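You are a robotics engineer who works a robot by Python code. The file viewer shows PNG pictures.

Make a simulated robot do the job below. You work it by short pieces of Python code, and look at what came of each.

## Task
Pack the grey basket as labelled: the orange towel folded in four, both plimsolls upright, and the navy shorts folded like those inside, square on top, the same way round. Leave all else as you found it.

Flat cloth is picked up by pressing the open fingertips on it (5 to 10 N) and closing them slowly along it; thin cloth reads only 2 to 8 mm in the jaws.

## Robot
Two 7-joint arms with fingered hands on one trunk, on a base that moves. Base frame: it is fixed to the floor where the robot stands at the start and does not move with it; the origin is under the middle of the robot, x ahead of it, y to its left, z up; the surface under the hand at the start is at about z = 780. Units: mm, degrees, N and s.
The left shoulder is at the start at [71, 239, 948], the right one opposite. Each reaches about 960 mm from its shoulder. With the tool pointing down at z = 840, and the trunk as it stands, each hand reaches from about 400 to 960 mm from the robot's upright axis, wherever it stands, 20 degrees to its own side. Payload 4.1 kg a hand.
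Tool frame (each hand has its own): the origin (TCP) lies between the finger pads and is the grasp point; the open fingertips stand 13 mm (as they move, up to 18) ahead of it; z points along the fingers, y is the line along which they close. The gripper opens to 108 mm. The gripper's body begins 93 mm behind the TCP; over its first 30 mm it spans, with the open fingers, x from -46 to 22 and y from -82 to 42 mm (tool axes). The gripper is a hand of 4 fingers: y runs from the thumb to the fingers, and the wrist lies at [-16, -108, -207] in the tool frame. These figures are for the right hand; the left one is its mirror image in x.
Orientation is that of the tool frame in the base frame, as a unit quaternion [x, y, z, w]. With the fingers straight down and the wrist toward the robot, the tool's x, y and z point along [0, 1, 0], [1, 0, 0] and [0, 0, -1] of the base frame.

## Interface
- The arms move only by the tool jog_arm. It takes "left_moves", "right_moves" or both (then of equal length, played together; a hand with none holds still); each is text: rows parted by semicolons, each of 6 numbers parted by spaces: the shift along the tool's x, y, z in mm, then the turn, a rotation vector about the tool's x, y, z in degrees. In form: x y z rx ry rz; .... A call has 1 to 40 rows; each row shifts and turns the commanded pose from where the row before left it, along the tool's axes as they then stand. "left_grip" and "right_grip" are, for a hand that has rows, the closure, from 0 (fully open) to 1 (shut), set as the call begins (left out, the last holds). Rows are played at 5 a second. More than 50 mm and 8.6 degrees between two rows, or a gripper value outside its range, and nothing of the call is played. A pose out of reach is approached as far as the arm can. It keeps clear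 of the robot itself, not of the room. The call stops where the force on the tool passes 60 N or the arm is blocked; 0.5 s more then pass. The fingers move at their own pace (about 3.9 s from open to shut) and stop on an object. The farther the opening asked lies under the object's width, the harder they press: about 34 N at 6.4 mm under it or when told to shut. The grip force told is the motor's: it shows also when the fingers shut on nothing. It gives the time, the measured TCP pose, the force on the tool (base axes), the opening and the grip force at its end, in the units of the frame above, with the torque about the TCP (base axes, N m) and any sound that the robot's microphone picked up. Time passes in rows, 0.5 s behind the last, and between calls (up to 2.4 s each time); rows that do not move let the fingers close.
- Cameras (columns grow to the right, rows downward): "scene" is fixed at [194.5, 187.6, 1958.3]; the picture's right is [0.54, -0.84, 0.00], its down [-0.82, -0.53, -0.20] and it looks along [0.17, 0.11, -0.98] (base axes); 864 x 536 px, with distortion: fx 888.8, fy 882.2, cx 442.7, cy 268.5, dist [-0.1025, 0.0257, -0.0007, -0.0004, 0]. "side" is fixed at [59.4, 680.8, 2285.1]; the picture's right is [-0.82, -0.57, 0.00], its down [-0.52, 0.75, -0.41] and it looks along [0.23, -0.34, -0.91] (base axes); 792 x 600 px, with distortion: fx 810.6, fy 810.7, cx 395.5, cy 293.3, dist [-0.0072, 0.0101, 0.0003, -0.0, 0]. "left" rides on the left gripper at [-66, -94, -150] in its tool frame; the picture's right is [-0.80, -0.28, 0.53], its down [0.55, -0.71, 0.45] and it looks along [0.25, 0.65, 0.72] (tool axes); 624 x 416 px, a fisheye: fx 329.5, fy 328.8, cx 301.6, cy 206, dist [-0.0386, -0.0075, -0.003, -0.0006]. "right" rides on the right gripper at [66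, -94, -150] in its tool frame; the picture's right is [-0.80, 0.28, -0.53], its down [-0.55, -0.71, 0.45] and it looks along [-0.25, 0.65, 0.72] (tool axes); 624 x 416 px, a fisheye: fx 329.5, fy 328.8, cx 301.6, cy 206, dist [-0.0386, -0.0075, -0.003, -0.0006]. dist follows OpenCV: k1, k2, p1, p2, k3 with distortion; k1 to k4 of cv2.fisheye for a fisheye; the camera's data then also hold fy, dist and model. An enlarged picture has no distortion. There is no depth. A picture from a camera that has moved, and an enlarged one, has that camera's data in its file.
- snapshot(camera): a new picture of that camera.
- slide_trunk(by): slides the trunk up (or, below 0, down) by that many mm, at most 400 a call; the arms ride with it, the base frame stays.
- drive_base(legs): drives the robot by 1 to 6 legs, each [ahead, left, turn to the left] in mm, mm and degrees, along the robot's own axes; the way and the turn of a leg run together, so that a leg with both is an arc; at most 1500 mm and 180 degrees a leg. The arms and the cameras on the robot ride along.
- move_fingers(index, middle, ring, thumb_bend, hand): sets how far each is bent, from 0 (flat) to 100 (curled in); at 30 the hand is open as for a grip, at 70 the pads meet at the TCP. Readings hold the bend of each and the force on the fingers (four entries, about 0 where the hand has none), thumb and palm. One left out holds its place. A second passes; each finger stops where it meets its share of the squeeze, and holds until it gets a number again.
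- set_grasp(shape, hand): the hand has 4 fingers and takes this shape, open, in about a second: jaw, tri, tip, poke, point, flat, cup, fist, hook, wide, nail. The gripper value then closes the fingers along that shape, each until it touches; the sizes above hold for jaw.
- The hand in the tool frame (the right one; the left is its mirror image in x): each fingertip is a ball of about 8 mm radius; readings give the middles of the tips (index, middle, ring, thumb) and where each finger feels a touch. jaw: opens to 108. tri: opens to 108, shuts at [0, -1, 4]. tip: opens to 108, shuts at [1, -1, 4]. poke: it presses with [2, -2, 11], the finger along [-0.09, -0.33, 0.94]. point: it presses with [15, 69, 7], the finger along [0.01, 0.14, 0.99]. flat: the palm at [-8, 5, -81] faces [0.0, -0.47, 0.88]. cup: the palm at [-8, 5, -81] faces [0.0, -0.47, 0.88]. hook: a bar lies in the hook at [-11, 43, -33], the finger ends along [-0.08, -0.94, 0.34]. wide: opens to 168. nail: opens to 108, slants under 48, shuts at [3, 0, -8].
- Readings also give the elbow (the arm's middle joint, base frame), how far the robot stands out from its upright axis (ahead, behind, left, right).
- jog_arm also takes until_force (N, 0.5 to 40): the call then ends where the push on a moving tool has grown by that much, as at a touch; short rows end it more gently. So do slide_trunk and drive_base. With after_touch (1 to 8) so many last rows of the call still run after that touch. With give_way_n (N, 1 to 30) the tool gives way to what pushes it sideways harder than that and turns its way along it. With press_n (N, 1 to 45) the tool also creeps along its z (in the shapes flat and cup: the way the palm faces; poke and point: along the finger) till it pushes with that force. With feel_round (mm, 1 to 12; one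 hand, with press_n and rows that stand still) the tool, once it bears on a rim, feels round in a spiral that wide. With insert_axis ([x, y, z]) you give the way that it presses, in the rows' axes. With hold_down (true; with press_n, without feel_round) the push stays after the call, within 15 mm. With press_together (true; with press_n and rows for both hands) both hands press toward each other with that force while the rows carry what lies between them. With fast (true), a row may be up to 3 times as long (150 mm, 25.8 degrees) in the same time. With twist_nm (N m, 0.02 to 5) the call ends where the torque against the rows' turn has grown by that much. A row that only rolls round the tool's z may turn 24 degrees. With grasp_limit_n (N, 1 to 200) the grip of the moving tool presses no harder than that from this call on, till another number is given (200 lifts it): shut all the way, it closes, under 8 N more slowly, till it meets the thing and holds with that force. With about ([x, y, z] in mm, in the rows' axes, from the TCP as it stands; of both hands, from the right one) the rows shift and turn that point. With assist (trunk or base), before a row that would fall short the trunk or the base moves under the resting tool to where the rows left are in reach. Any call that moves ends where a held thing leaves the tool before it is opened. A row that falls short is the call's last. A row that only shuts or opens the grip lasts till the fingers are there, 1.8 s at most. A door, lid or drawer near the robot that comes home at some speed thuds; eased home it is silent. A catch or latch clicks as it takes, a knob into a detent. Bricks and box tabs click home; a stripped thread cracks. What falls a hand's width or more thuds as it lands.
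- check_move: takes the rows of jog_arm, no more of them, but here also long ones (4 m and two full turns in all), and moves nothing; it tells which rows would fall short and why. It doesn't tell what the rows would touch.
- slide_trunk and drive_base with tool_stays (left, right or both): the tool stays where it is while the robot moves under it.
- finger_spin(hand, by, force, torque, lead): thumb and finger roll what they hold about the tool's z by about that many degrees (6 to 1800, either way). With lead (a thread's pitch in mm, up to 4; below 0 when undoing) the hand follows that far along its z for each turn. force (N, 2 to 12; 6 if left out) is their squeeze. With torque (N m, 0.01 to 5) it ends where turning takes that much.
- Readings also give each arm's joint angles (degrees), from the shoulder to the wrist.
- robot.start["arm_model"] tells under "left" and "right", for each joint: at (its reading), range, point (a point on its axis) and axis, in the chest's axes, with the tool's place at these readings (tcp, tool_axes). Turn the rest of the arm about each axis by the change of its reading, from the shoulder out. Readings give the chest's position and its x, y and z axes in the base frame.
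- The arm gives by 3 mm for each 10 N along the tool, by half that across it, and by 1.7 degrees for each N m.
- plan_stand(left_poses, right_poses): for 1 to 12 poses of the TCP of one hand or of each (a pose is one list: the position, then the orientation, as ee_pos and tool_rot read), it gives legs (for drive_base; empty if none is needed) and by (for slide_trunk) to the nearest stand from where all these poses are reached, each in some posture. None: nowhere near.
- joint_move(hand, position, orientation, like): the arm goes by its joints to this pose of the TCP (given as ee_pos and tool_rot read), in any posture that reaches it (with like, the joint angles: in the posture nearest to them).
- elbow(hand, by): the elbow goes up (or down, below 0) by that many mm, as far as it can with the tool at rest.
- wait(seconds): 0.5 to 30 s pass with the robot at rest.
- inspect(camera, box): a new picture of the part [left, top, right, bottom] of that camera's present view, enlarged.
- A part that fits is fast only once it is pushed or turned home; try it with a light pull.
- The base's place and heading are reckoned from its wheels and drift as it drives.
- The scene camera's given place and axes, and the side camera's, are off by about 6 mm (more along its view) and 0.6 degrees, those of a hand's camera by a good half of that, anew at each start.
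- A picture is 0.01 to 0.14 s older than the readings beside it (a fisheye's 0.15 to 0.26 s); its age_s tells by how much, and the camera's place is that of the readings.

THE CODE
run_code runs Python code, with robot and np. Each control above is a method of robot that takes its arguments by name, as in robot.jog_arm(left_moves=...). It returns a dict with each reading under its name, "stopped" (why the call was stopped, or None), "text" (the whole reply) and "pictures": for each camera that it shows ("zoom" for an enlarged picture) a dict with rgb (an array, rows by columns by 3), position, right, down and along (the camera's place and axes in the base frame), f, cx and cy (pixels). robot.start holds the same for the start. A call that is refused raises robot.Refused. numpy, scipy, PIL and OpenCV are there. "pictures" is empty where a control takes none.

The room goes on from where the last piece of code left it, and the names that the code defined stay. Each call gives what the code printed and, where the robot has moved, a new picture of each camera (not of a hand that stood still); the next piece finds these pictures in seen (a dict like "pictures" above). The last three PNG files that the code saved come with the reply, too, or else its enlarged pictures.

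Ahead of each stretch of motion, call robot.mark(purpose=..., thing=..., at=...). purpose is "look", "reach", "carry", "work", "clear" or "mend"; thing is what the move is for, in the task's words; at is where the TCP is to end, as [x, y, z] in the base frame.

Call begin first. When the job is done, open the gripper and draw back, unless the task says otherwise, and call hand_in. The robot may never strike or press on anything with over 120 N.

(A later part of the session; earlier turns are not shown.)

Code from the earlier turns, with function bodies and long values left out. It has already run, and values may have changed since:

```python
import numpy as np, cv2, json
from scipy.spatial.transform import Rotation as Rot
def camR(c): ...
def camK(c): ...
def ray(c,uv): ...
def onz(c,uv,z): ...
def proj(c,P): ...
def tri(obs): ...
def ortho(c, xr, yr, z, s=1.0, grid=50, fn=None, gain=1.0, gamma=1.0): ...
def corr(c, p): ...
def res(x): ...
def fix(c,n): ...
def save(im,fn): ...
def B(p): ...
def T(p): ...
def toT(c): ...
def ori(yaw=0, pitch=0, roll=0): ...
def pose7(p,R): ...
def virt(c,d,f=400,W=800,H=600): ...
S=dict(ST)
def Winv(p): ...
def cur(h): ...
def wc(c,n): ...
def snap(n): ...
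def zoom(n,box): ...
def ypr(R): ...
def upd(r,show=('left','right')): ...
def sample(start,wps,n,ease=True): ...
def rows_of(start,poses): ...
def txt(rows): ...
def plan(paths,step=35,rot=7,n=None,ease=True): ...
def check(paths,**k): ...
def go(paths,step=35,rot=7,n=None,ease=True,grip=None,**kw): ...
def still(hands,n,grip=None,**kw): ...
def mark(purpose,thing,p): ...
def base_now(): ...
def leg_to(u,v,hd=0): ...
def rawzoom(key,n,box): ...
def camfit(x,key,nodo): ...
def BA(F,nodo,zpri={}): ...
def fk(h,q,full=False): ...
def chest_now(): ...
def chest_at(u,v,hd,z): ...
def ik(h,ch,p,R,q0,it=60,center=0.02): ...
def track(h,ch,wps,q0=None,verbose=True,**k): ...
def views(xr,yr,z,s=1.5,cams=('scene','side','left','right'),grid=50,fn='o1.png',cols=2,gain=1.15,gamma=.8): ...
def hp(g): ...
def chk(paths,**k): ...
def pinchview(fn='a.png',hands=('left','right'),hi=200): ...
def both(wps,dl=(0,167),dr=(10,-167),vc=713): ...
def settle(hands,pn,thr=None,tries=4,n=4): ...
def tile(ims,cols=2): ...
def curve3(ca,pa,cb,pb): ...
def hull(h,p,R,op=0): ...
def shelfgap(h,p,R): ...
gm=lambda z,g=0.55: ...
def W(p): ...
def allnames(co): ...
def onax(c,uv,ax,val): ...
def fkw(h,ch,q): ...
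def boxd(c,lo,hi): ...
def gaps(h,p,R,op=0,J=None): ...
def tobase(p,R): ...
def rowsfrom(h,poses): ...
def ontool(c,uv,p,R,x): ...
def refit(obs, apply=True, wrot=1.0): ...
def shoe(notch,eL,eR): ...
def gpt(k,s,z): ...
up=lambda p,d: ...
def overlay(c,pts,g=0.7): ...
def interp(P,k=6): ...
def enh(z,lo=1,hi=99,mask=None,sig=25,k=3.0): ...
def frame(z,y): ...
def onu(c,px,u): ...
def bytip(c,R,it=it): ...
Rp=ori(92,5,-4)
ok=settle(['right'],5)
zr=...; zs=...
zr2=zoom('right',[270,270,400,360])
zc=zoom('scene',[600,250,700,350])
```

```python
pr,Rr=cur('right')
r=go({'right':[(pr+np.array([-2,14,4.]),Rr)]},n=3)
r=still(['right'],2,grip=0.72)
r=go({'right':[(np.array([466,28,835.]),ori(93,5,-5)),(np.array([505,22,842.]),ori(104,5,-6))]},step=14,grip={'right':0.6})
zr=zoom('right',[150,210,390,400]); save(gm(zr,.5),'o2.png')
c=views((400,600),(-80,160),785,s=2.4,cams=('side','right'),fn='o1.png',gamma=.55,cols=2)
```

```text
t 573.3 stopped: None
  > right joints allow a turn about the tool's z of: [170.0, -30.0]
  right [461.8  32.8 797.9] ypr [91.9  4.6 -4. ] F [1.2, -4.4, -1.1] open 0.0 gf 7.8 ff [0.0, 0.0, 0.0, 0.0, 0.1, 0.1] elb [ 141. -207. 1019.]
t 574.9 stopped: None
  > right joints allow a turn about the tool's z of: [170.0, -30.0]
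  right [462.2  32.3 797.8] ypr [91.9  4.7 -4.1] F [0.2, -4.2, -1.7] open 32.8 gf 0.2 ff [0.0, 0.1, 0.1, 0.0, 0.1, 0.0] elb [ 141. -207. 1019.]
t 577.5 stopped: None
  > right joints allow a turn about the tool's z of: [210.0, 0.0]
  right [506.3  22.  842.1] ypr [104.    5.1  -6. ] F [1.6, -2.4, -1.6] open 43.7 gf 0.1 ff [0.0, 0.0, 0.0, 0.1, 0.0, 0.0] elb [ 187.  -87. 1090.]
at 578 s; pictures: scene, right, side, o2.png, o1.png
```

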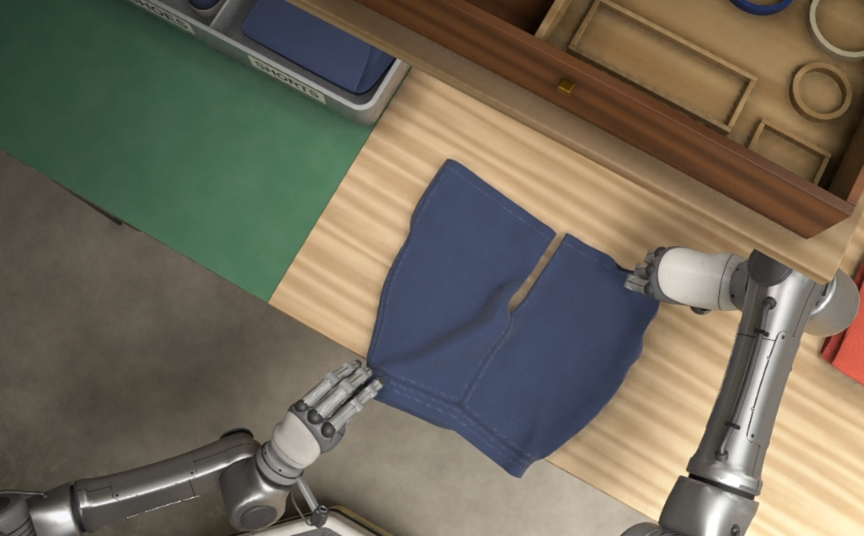

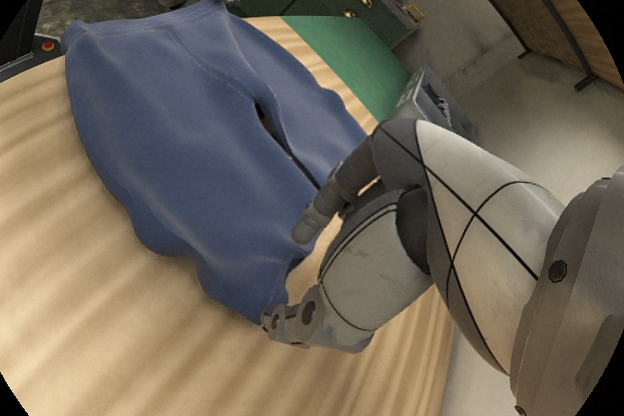

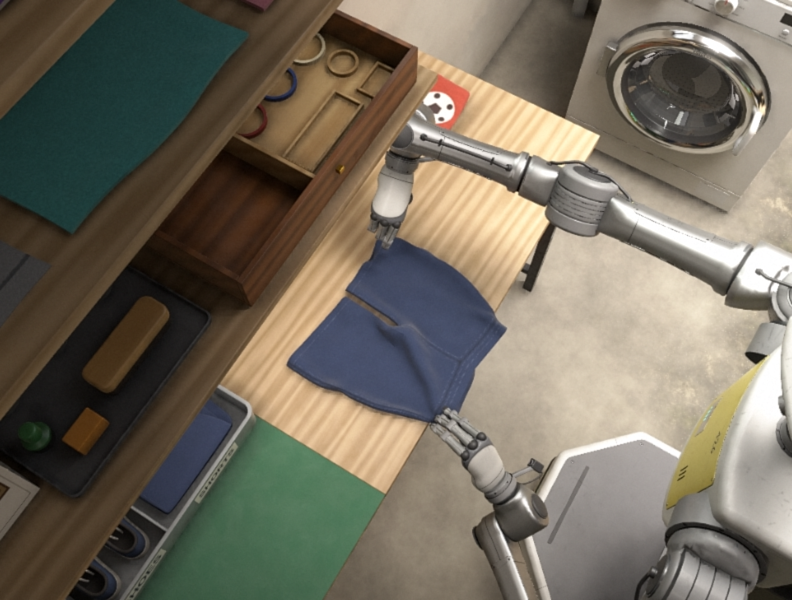

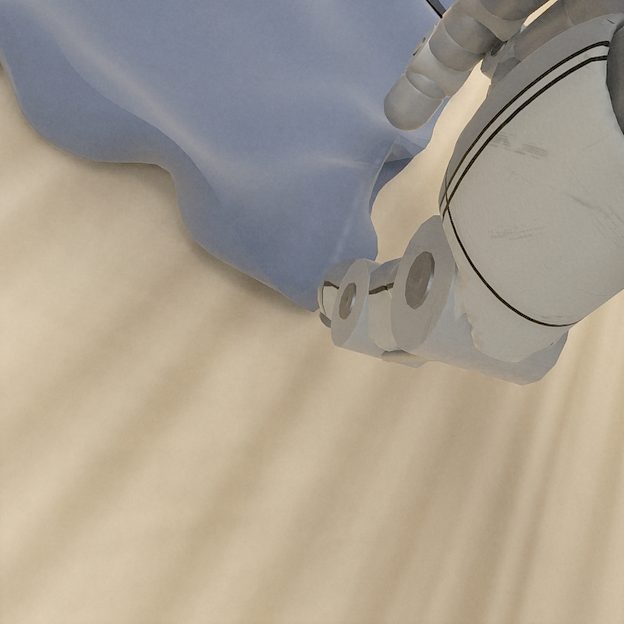

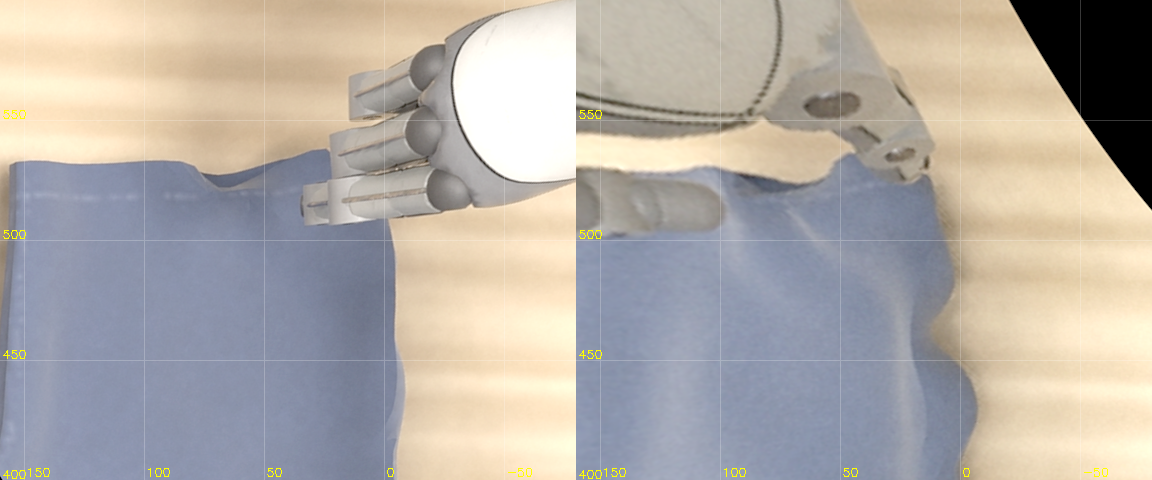

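```python
th=np.array(S['right_fingertips'][3]); print(th, onz(zr,(313,311),782))
Rp=ori(100,20,-4)
paths={'right':[bytip((520,27,815),Rp,th),bytip((519.5,21,794),Rp,th)]}
mark('mend','navy shorts',bytip((526,-12,794),Rp,th)[0])
r=go(paths,step=9,rot=6)
ok=settle(['right'],3.5,thr=2); print(ok,S['right_touch'],S['right_finger forces'])
pr,Rr=cur('right')
r=go({'right':[(pr+np.array([7,-34,0.]),Rr)]},n=6,press_n=3.5)
zr=zoom('right',[110,190,390,400]); save(gm(zr,.5),'o2.png')
c=views((380,600),(-80,200),785,s=2.4,cams=('side','right'),fn='o1.png',gamma=.55,cols=2)
```

```text
[ -2.8 -29.5   3. ] [528.7  14.9 782. ]
t 578.4 stopped: None
  > right hand out of reach, approached as far as the arm can: row 1 (row 1: the arm is stretched; short by 5.0 mm and 1.0 degrees)
  > right joints allow a turn about the tool's z of: [0.0, 0.0]
  right [506.5  22.1 842.1] ypr [104.   5.  -6.] F [1.4, -2.0, -1.7] open 43.7 gf 0.0 ff [0.0, 0.0, 0.0, 0.0, 0.1, 0.1] elb [ 187.  -87. 1089.]
t 579.5 stopped: None
  > right hand out of reach, approached as far as the arm can: row 3 (row 3: the arm is stretched; short by 0.0 mm and 0.0 degrees)
  > right joints allow a turn about the tool's z of: [210.0, 0.0]
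  right [506.3  22.7 837. ] ypr [103.9   5.   -6.1] F [0.7, -2.5, -1.0] open 43.7 gf 0.0 ff [0.0, 0.0, 0.0, 0.0, 0.0, 0.0] elb [ 187.  -82. 1090.]
t 580.6 stopped: None
  > right hand out of reach, approached as far as the arm can: row 3 (row 3: the arm is stretched; short by 0.0 mm and 0.0 degrees)
  > right joints allow a turn about the tool's z of: [0.0, 0.0]
  right [505.5  23.5 832.2] ypr [103.9   5.   -6. ] F [-0.1, -2.2, -0.7] open 43.7 gf 0.1 ff [0.0, 0.1, 0.1, 0.1, 0.1, 0.0] elb [ 187.  -82. 1087.]
t 581.7 stopped: None
  > right hand out of reach, approached as far as the arm can: row 3 (row 3: the arm is stretched; short by 0.0 mm and 0.0 degrees)
  > right joints allow a turn about the tool's z of: [0.0, 0.0]
  right [504.9  23.7 828.6] ypr [103.9   5.   -6. ] F [0.3, -2.8, -1.2] open 43.7 gf 0.0 ff [0.0, 0.0, 0.1, 0.1, 0.0, 0.0] elb [ 186.  -82. 1085.]
t 582.8 stopped: None
  > right hand out of reach, approached as far as the arm can: row 3 (row 3: the arm is stretched; short by 0.0 mm and 0.0 degrees)
  > right joints allow a turn about the tool's z of: [210.0, 0.0]
  right [504.2  24.1 824.7] ypr [103.9   5.   -6. ] F [1.3, -2.8, -1.6] open 43.7 gf 0.1 ff [0.0, 0.0, 0.0, 0.0, 0.0, 0.0] elb [ 186.  -82. 1083.]
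False [None, None, None, [4.3, -16.4, 13.6]] [0.0, 0.0, 0.0, 0.0, 0.0, 0.0]
t 583.5 stopped: None
  > right hand out of reach, approached as far as the arm can: row 1 (row 1: the arm is stretched; short by 2.0 mm and 0.0 degrees)
  > right joints allow a turn about the tool's z of: [0.0, 0.0]
  right [503.6  21.8 823.1] ypr [104.   5.  -6.] F [2.0, -2.7, -1.9] open 43.7 gf 0.1 ff [0.0, 0.0, 0.1, 0.0, 0.1, 0.1] elb [ 186.  -83. 1082.]
at 584 s; pictures: scene, right, side, o2.png, o1.png
```

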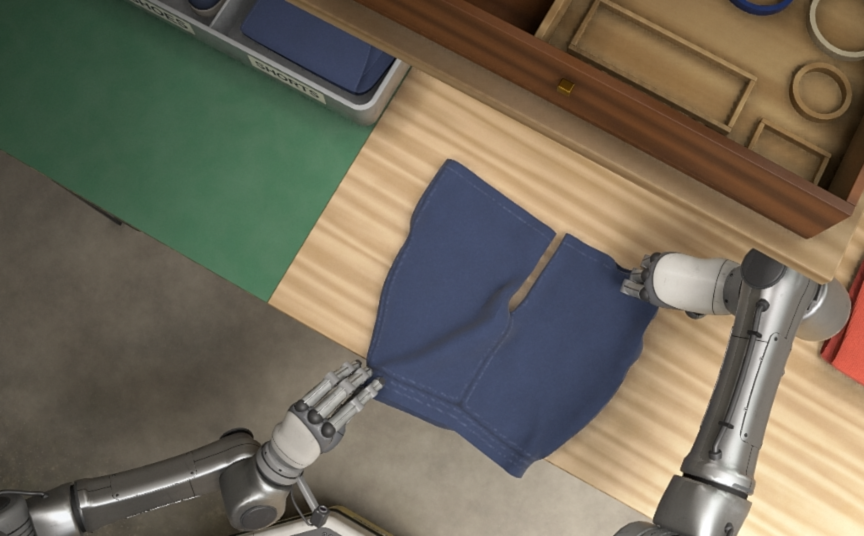

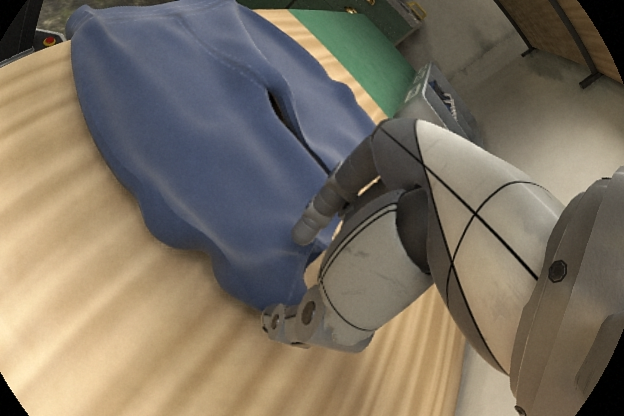

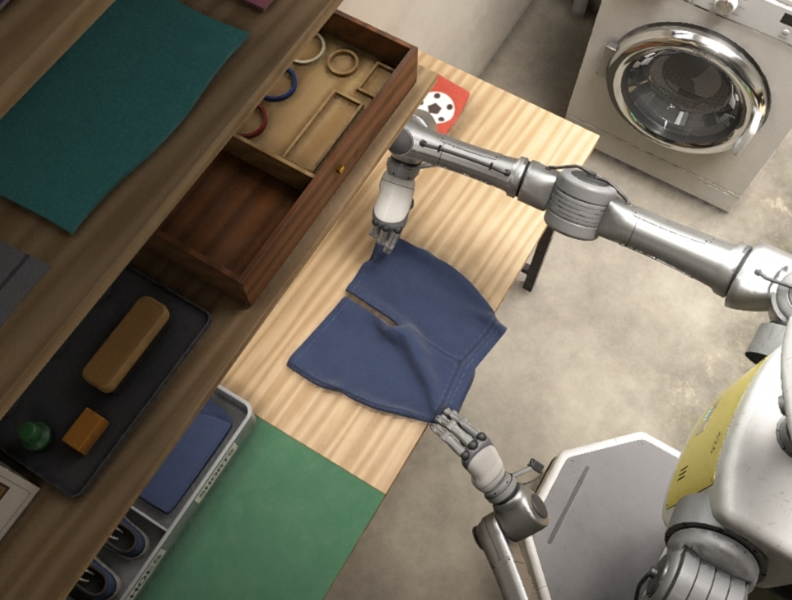

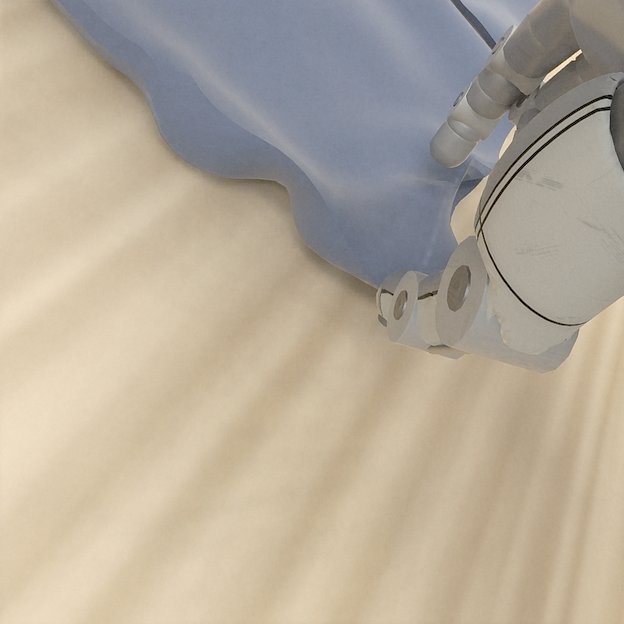

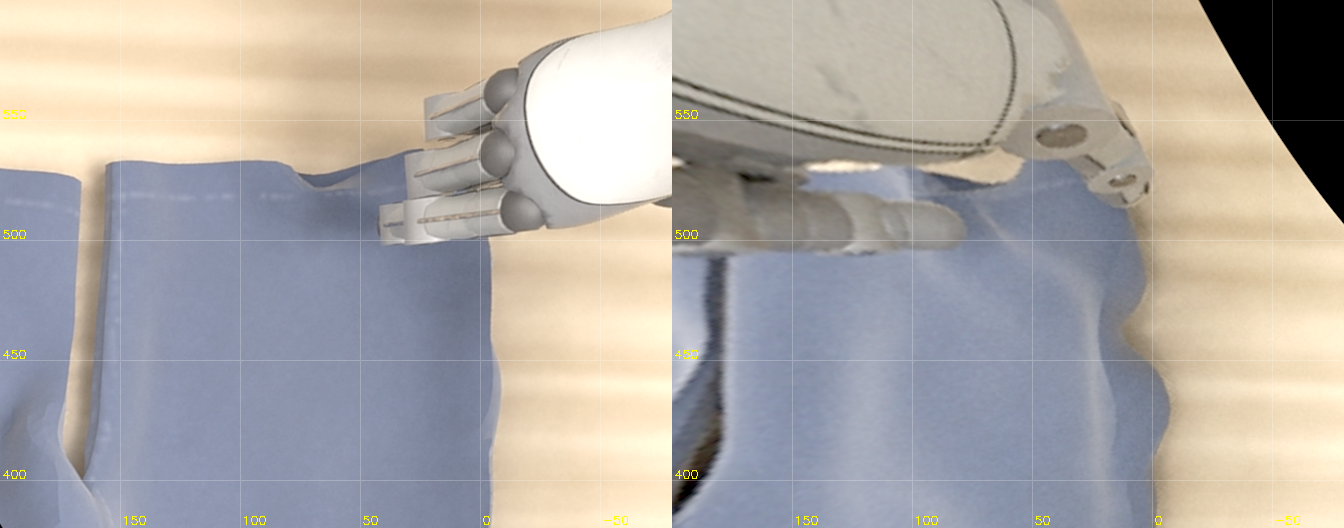

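```python
Rp=ori(62,20,-8)
paths={'right':[(np.array([500,30,834.]),ori(88,9,-8)),bytip((521,26,817),Rp,th),bytip((521,22,794),Rp,th)]}
rs=plan(paths,step=11,rot=8); t=robot.check_move(right_moves=txt(rs['right']))['text']; print(t[:200])
if 'every row is in reach' in t:
    r=go(paths,step=11,rot=8)
    ok=settle(['right'],3.5,thr=2,tries=2); print(ok,S['right_touch'],S['right_finger forces'])
    if ok:
        pr,Rr=cur('right')
        r=go({'right':[(pr+np.array([6,-33,0.]),Rr)]},n=6,press_n=3.5)
    zr=zoom('right',[110,190,390,400]); save(gm(zr,.5),'o2.png')
    c=views((380,600),(-80,200),785,s=2.4,cams=('side','right'),fn='o1.png',gamma=.55,cols=2)
```

```text
every row is in reach
right fingertips at the last pose, as now bent (base frame): [[531.0, 61.0, 813.0], [510.0, 15.0, 855.0], [522.0, 2.0, 864.0], [508.0, 10.0, 794.0]]
t 587.6 stopped: None
  > right joints allow a turn about the tool's z of: [170.0, -40.0]
  right [529.4  46.9 807.1] ypr [62.  19.9 -8.1] F [0.6, -2.2, -0.5] open 43.7 gf 0.1 ff [0.0, 0.1, 0.0, 0.0, 0.0, 0.0] elb [ 103. -187.  932.]
t 589.1 stopped: None
  > right joints allow a turn about the tool's z of: [170.0, -40.0]
  right [530.   47.2 805.4] ypr [61.9 19.7 -8.1] F [-0.6, -2.2, 1.5] open 42.8 gf 0.0 ff [0.0, 0.0, 0.0, 0.0, 0.0, 0.0] elb [ 104. -186.  932.]
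True [None, None, None, [4.3, -16.4, 13.6]] [0.0, 0.0, 0.0, 0.0, 0.0, 0.0]
t 590.8 stopped: None
  > right joints allow a turn about the tool's z of: [170.0, -30.0]
  right [537.2  17.  803.8] ypr [62.  19.8 -8.2] F [-0.8, 0.8, 5.3] open 42.6 gf 0.1 ff [0.1, 0.0, 0.1, 0.0, 0.1, 0.1] elb [ 106. -195.  940.]
at 591 s; pictures: scene, right, side, o2.png, o1.png
```

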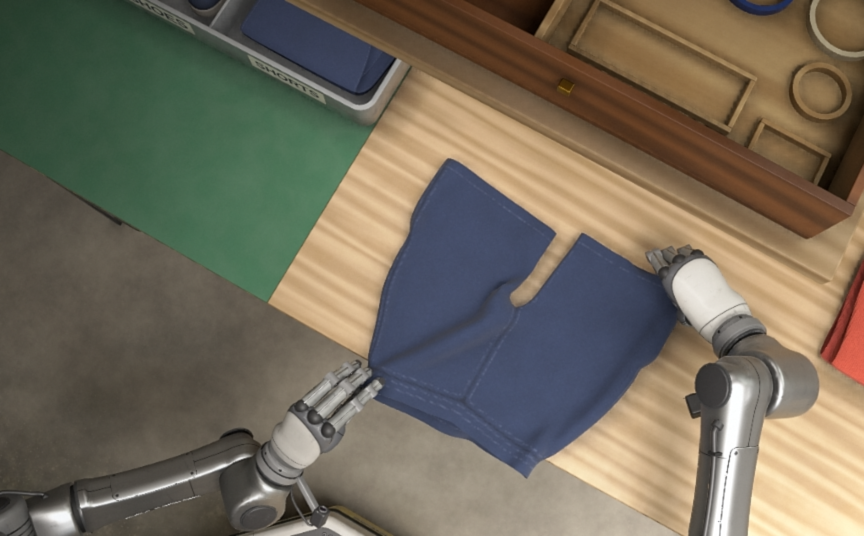

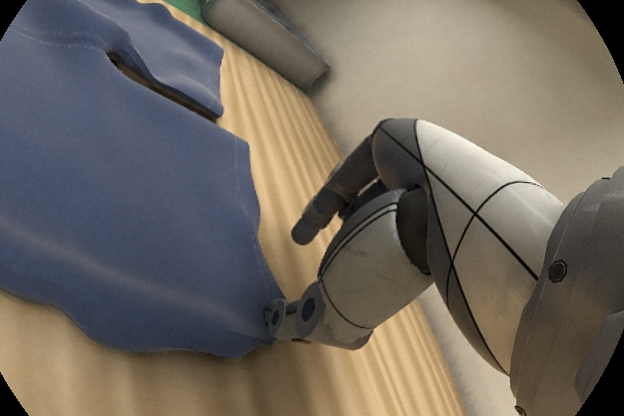

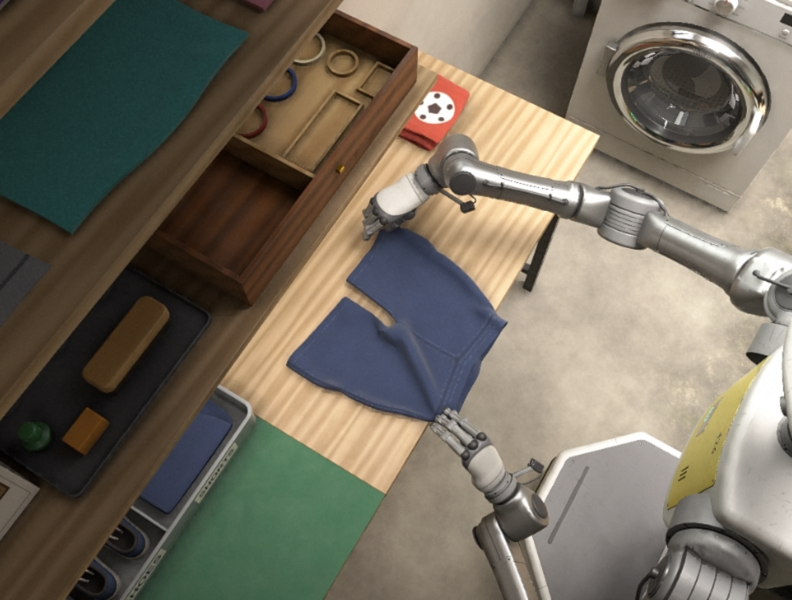

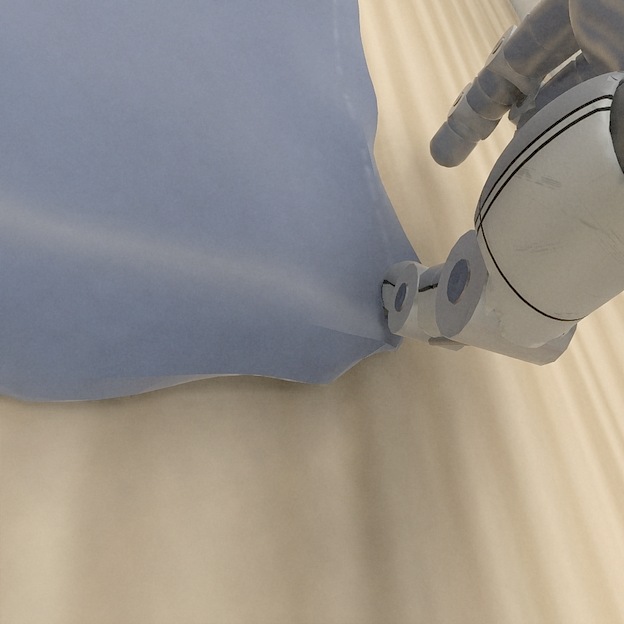

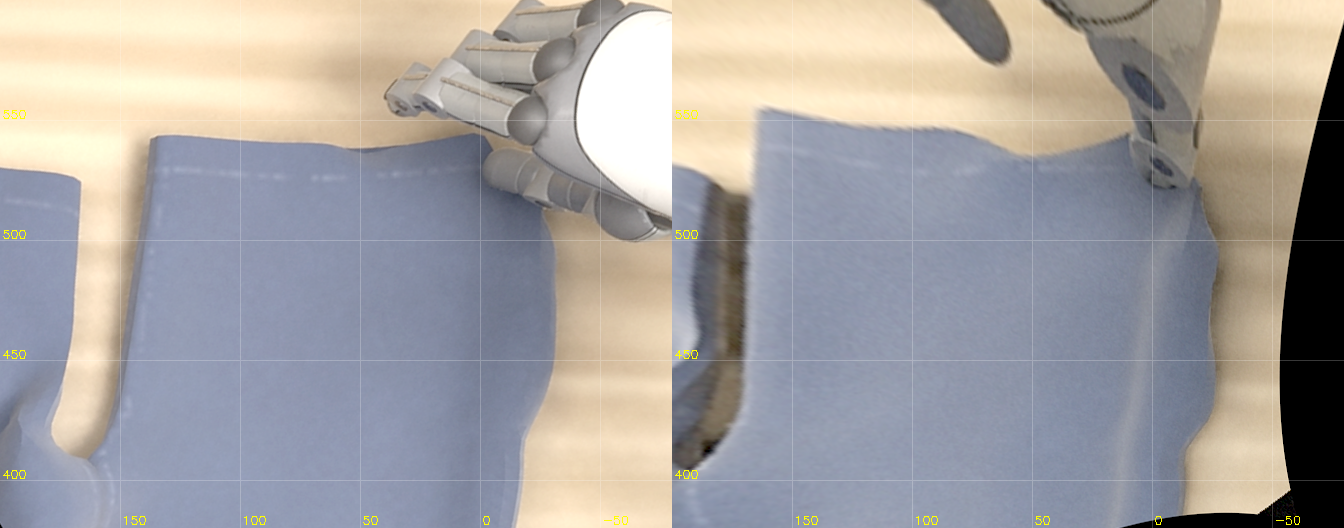

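```python
pr,Rr=cur('right')
paths={'right':[(up(pr,25),Rr),(np.array([530,90,865.]),ori(42,12,-4)),(np.array([515,250,862.]),ori(12,4,0)),(np.array([510,338,832.]),ori(-4,1,0))]}
rs=plan(paths,step=28,rot=7); t=robot.check_move(right_moves=txt(rs['right']))['text']; print(t[:200])
if 'every row is in reach' in t:
    mark('reach','navy shorts',(510,338,797))
    r=go(paths,step=28,rot=7)
    c=views((170,650),(-80,420),785,s=1.7,cams=('scene','side'),fn='o1.png',gamma=.55)
    zr=snap('right'); save(gm(zr,.55),'o2.png')
```

```text
every row is in reach
right fingertips at the last pose, as now bent (base frame): [[519.0, 323.0, 826.0], [485.0, 315.0, 880.0], [481.0, 297.0, 889.0], [462.0, 323.0, 826.0]]
t 595.6 stopped: None
  > right joints allow a turn about the tool's z of: [0.0, -60.0]
  right [509.8 336.7 829.7] ypr [-3.8  1.   0. ] F [1.0, -2.2, -1.7] open 45.4 gf 0.1 ff [0.0, 0.0, 0.0, 0.1, 0.0, 0.0] elb [ 141.   97. 1038.]
at 596 s; pictures: scene, right, side, o1.png, o2.png
```

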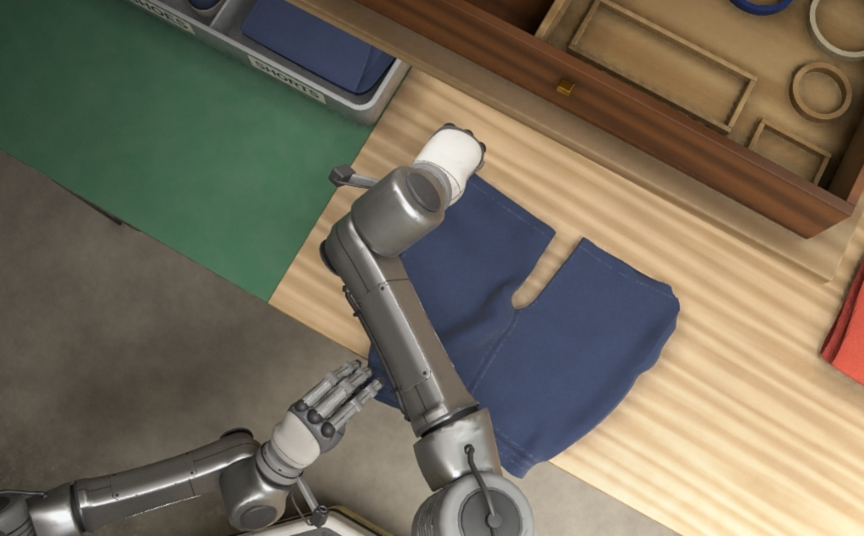

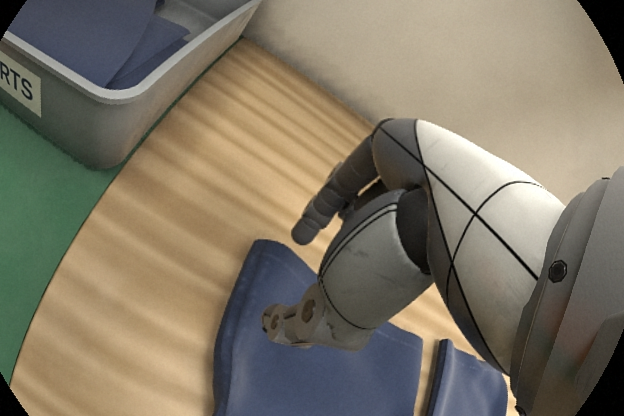

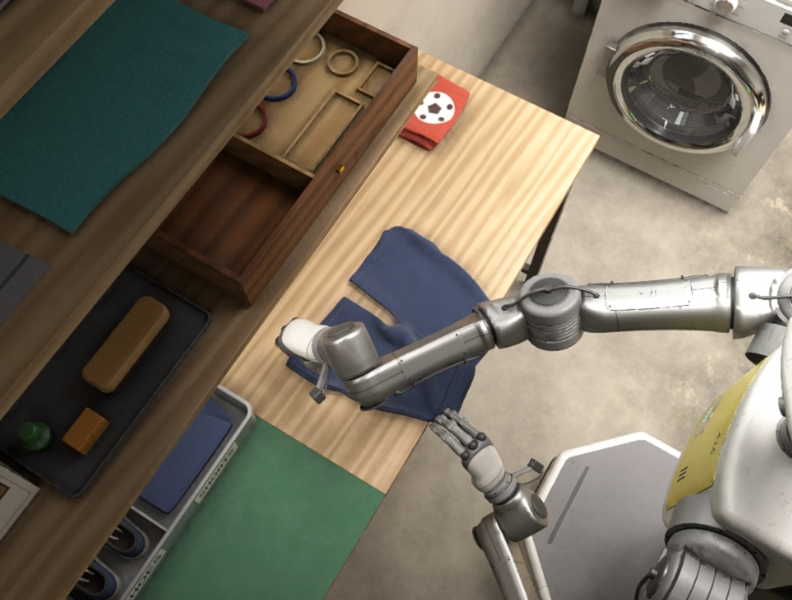

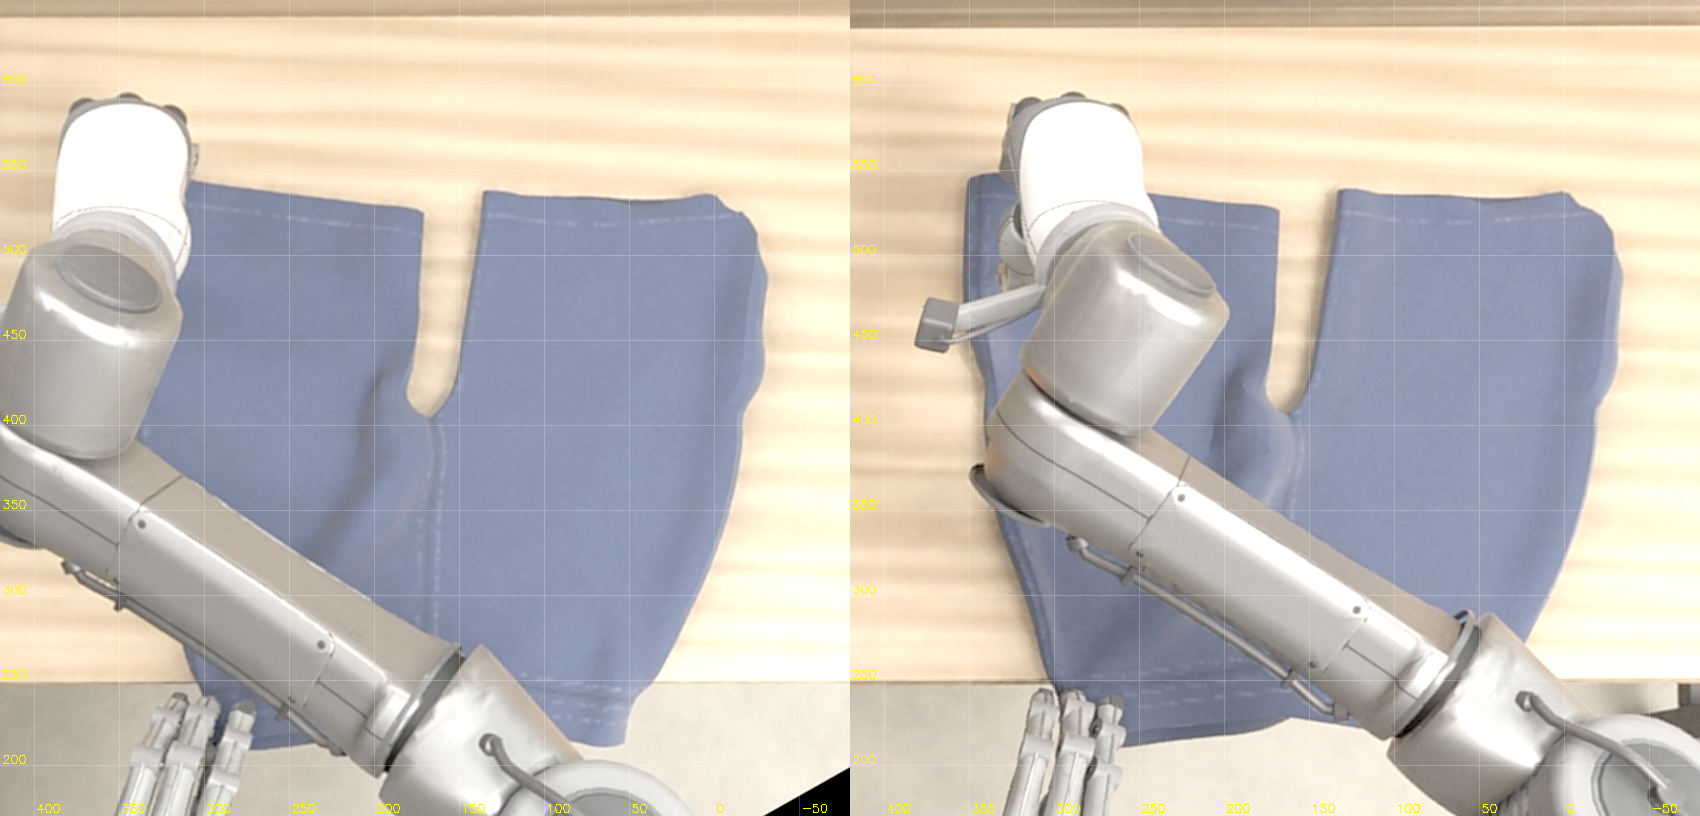

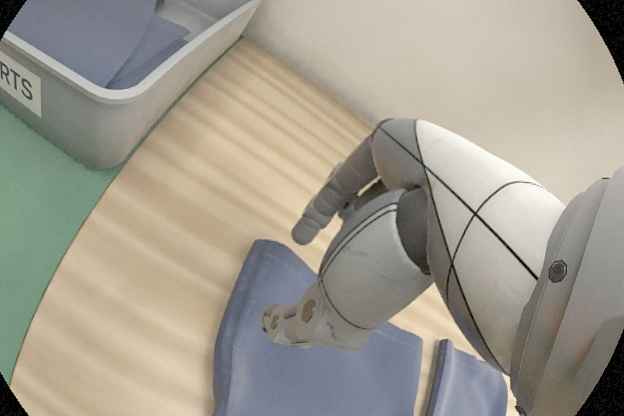

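```python
ch=chest_now(); pl,Rl=cur('left'); pr,Rr=cur('right')
def rotu(a): return Rot.from_euler('x',a,degrees=True).as_matrix()
def foldL(t):
    a=np.pi*t; p=np.array([229-2*t,174+111*np.cos(a),803+7*t+88*np.sin(a)])
    return p, Rot.from_euler('y',22*t,degrees=True).as_matrix()@rotu(155*t)@ori(0,80+10*t,-14+14*t)
def foldR(t,r0=8):
    a=np.pi*t; p=np.array([510-8*t,160+180*np.cos(a),797+15*t+158*np.sin(a)])
    return p,ori(-4+4*t,1+8*t,r0+(58-r0)*t)
ts=np.linspace(0,1,9)
print('left'); o=track('left',ch,[foldL(t) for t in ts])
print('right'); o=track('right',ch,[foldR(t) for t in ts])
chk({'right':[foldR(0)]},n=4)
chk({'right':[foldR(t) for t in ts],'left':[foldL(t) for t in ts]},step=30,rot=7)
```

```text
left
    [229. 285. 803.] q [   3.   36.  -50.   99. -115.  -55.  140.] err 0.0 mg 32 elb [-171.  615.  808.]
    [228.8 276.6 837.6] q [   3.   39.  -48.  110. -106.  -42.  112.] err 0.0 mg 34 elb [-171.  633.  820.]
    [228.5 252.5 867. ] q [  0.  33. -44. 119. -85. -26.  69.] err 0.0 mg 25 elb [-186.  603.  800.]
    [228.2 216.5 886.9] q [ 13.  35. -59. 128. -53. -42.  24.] err 0.0 mg 16 elb [-109.  607.  817.]
    [228.  174.  894.5] q [ 28.  34. -71. 132. -35. -60.   0.] err 0.0 mg 12 elb [-17. 584. 844.]
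    [227.8 131.5 888.7] q [ 39.  28. -77. 132. -20. -74. -16.] err 0.0 mg 12 elb [ 50. 538. 872.]
    [227.5  95.5 870.5] q [ 49.  23. -81. 129.  -6. -83. -27.] err 0.0 mg 15 elb [ 97. 492. 904.]
    [227.2  71.4 842.8] q [ 57.  20. -85. 125.   9. -88. -36.] err 0.0 mg 19 elb [131. 454. 940.]
    [227.  63. 810.] q [ 65.  17. -90. 120.  24. -89. -45.] err 0.0 mg 24 elb [155. 425. 980.]
right
    [510. 340. 797.] q [ 73.  -5. -63.  40.  30. -61.  73.] err 0.0 mg 18 elb [ 141.   76. 1013.]
    [509.  326.3 859.3] q [ 71.   4. -59.  58.  30. -66.  76.] err 0.0 mg 27 elb [ 161.   17. 1015.]
    [508.  287.3 912.5] q [ 69.  13. -54.  72.  33. -68.  77.] err 0.0 mg 36 elb [ 170.  -46. 1016.]
    [507.  228.9 948.6] q [ 65.  22. -49.  83.  36. -67.  76.] err 0.0 mg 45 elb [ 165. -114. 1011.]
    [506.  160.  962.5] q [ 60.  31. -44.  91.  41. -62.  73.] err 0.0 mg 53 elb [ 144. -180. 1000.]
    [505.   91.1 952.3] q [ 53.  38. -40.  94.  48. -54.  67.] err 0.0 mg 50 elb [ 111. -236.  984.]
    [504.   32.7 920. ] q [ 47.  43. -36.  92.  58. -43.  58.] err 0.0 mg 52 elb [  77. -273.  967.]
    [503.   -6.3 870.6] q [ 42.  45. -35.  87.  74. -34.  43.] err 0.0 mg 57 elb [  54. -289.  952.]
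    [502. -20. 812.] q [ 39.  41. -31.  77.  94. -32.  18.] err 0.0 mg 64 elb [  45. -274.  925.]
4 rows: ['every row is in reach']
29 rows: ['every row is in reach']
at 596 s; pictures: scene, side
```

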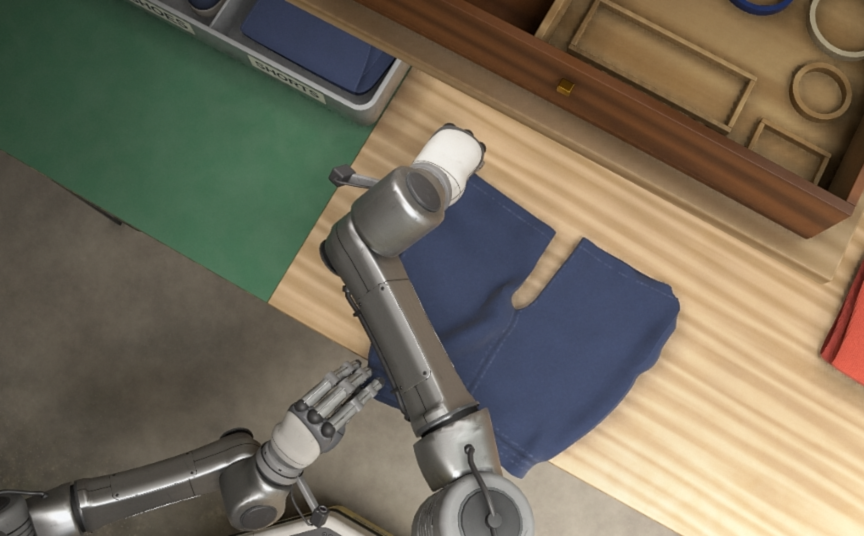

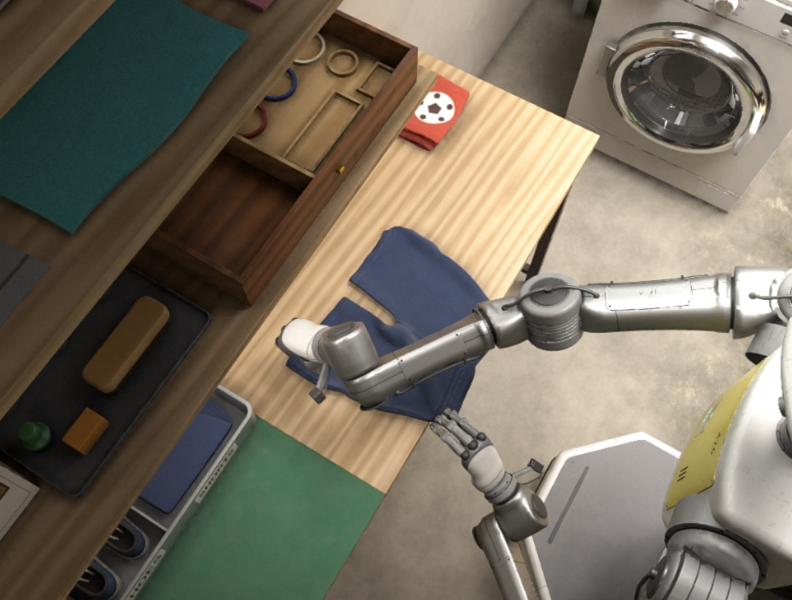

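```python
zr=zoom('right',[190,210,350,400]); zm=zoom('right',[20,0,230,110])
save(tile([gm(zr,.5),gm(zm,.5)]),'o2.png')
c=views((440,580),(280,400),786,s=4,cams=('side','right'),fn='o1.png',gamma=.55,cols=2,grid=20)
print(S['right_fingertips'])
```

```text
[[0.5, 28.8, 4.0], [-8.6, -3.4, -50.5], [-27.1, -6.8, -59.9], [-1.5, -30.1, 3.5]]
at 596 s; pictures: o2.png, o1.png
```

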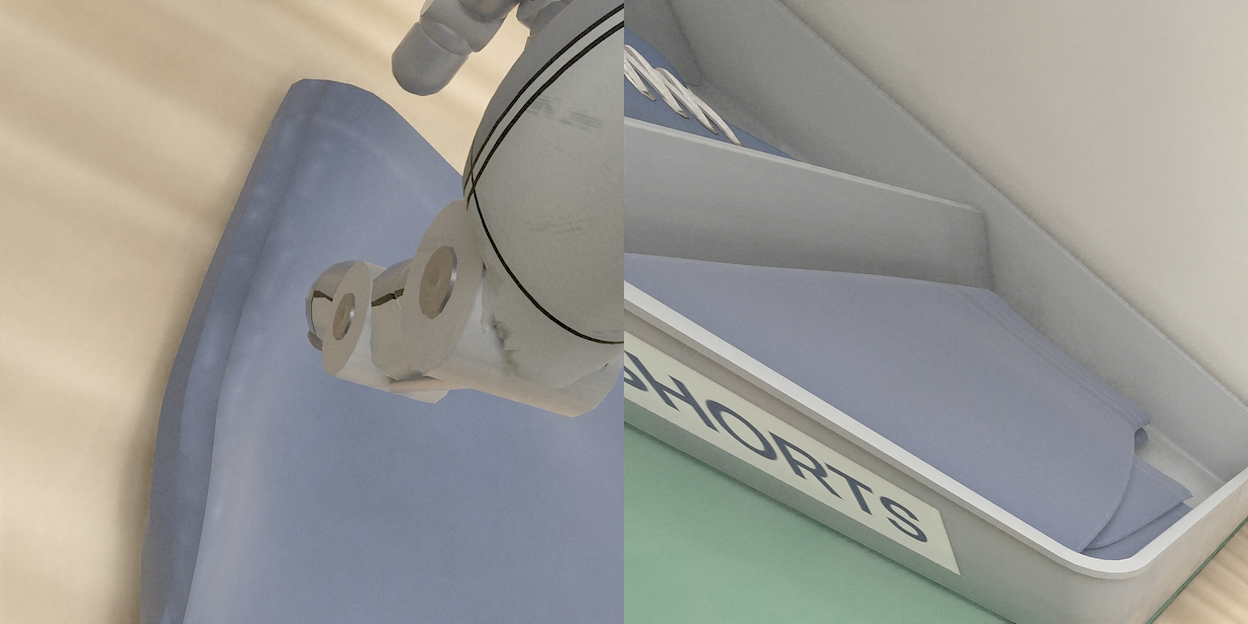

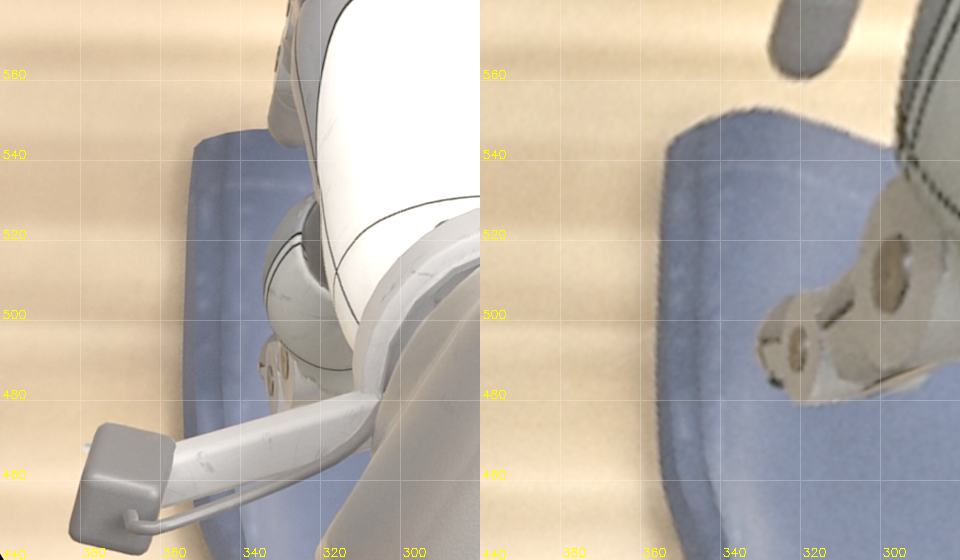

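```python
Rp=ori(-4,0,8)
paths={'right':[(np.array([507,340,812.]),Rp),(np.array([507,340.5,798.]),Rp)]}
rs=plan(paths,step=12,rot=6); t=robot.check_move(right_moves=txt(rs['right']))['text']; print(t[:60])
if 'every row is in reach' in t:
    r=go(paths,step=12,rot=6)
    ok=settle(['right'],6,tries=3); print(ok,S['right_touch'],S['right_finger forces'])
    if ok:
        r=still(['right'],10,grip=1.0,press_n=5,grasp_limit_n=10)
    zr=zoom('right',[200,190,380,370]); zs=zoom('side',[260,310,350,400]); save(tile([gm(zr,.5),gm(zs,.5)]),'o2.png'); print(S['right_fingertips'])
```

```text
every row is in reach
right fingertips at the last pose, as 
t 596.9 stopped: None
  > right joints allow a turn about the tool's z of: [10.0, -50.0]
  right [506.3 340.4 798.3] ypr [-4.3 -0.3  8.2] F [0.3, -3.7, 0.3] open 41.2 gf 6.3 ff [0.1, 0.0, 0.1, 0.1, 0.0, 0.0] elb [ 149.   62. 1019.]
t 598.4 stopped: None
  > right joints allow a turn about the tool's z of: [10.0, -50.0]
  right [506.9 340.5 794.4] ypr [-4.3 -0.1  8.2] F [1.5, -3.3, 3.4] open 30.8 gf 1.2 ff [0.1, 0.0, 0.1, 0.1, 0.0, 0.0] elb [ 148.   65. 1018.]
t 599.7 stopped: None
  > right joints allow a turn about the tool's z of: [10.0, -50.0]
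  right [506.9 340.8 794.6] ypr [-4.2 -0.3  8.2] F [1.4, -4.0, 5.3] open 28.0 gf 0.6 ff [0.0, 0.0, 0.0, 0.0, 0.1, 0.1] elb [ 147.   67. 1019.]
True [None, None, None, [4.3, -16.4, 13.6]] [0.0, 0.0, 0.0, 0.0, 0.1, 0.1]
t 602.4 stopped: None
  > right joints allow a turn about the tool's z of: [10.0, -50.0]
  right [506.6 341.9 793.6] ypr [-4.3  0.1  8.2] F [1.0, -2.6, 4.8] open 11.8 gf 10.0 ff [0.0, 0.1, 0.1, 0.0, 0.0, 0.0] elb [ 147.   67. 1018.]
[[1.6, 5.9, 1.7], [-8.4, -3.0, -62.7], [-26.9, -4.4, -71.3], [1.1, -10.4, 1.9]]
at 602 s; pictures: scene, right, side, o2.png
```

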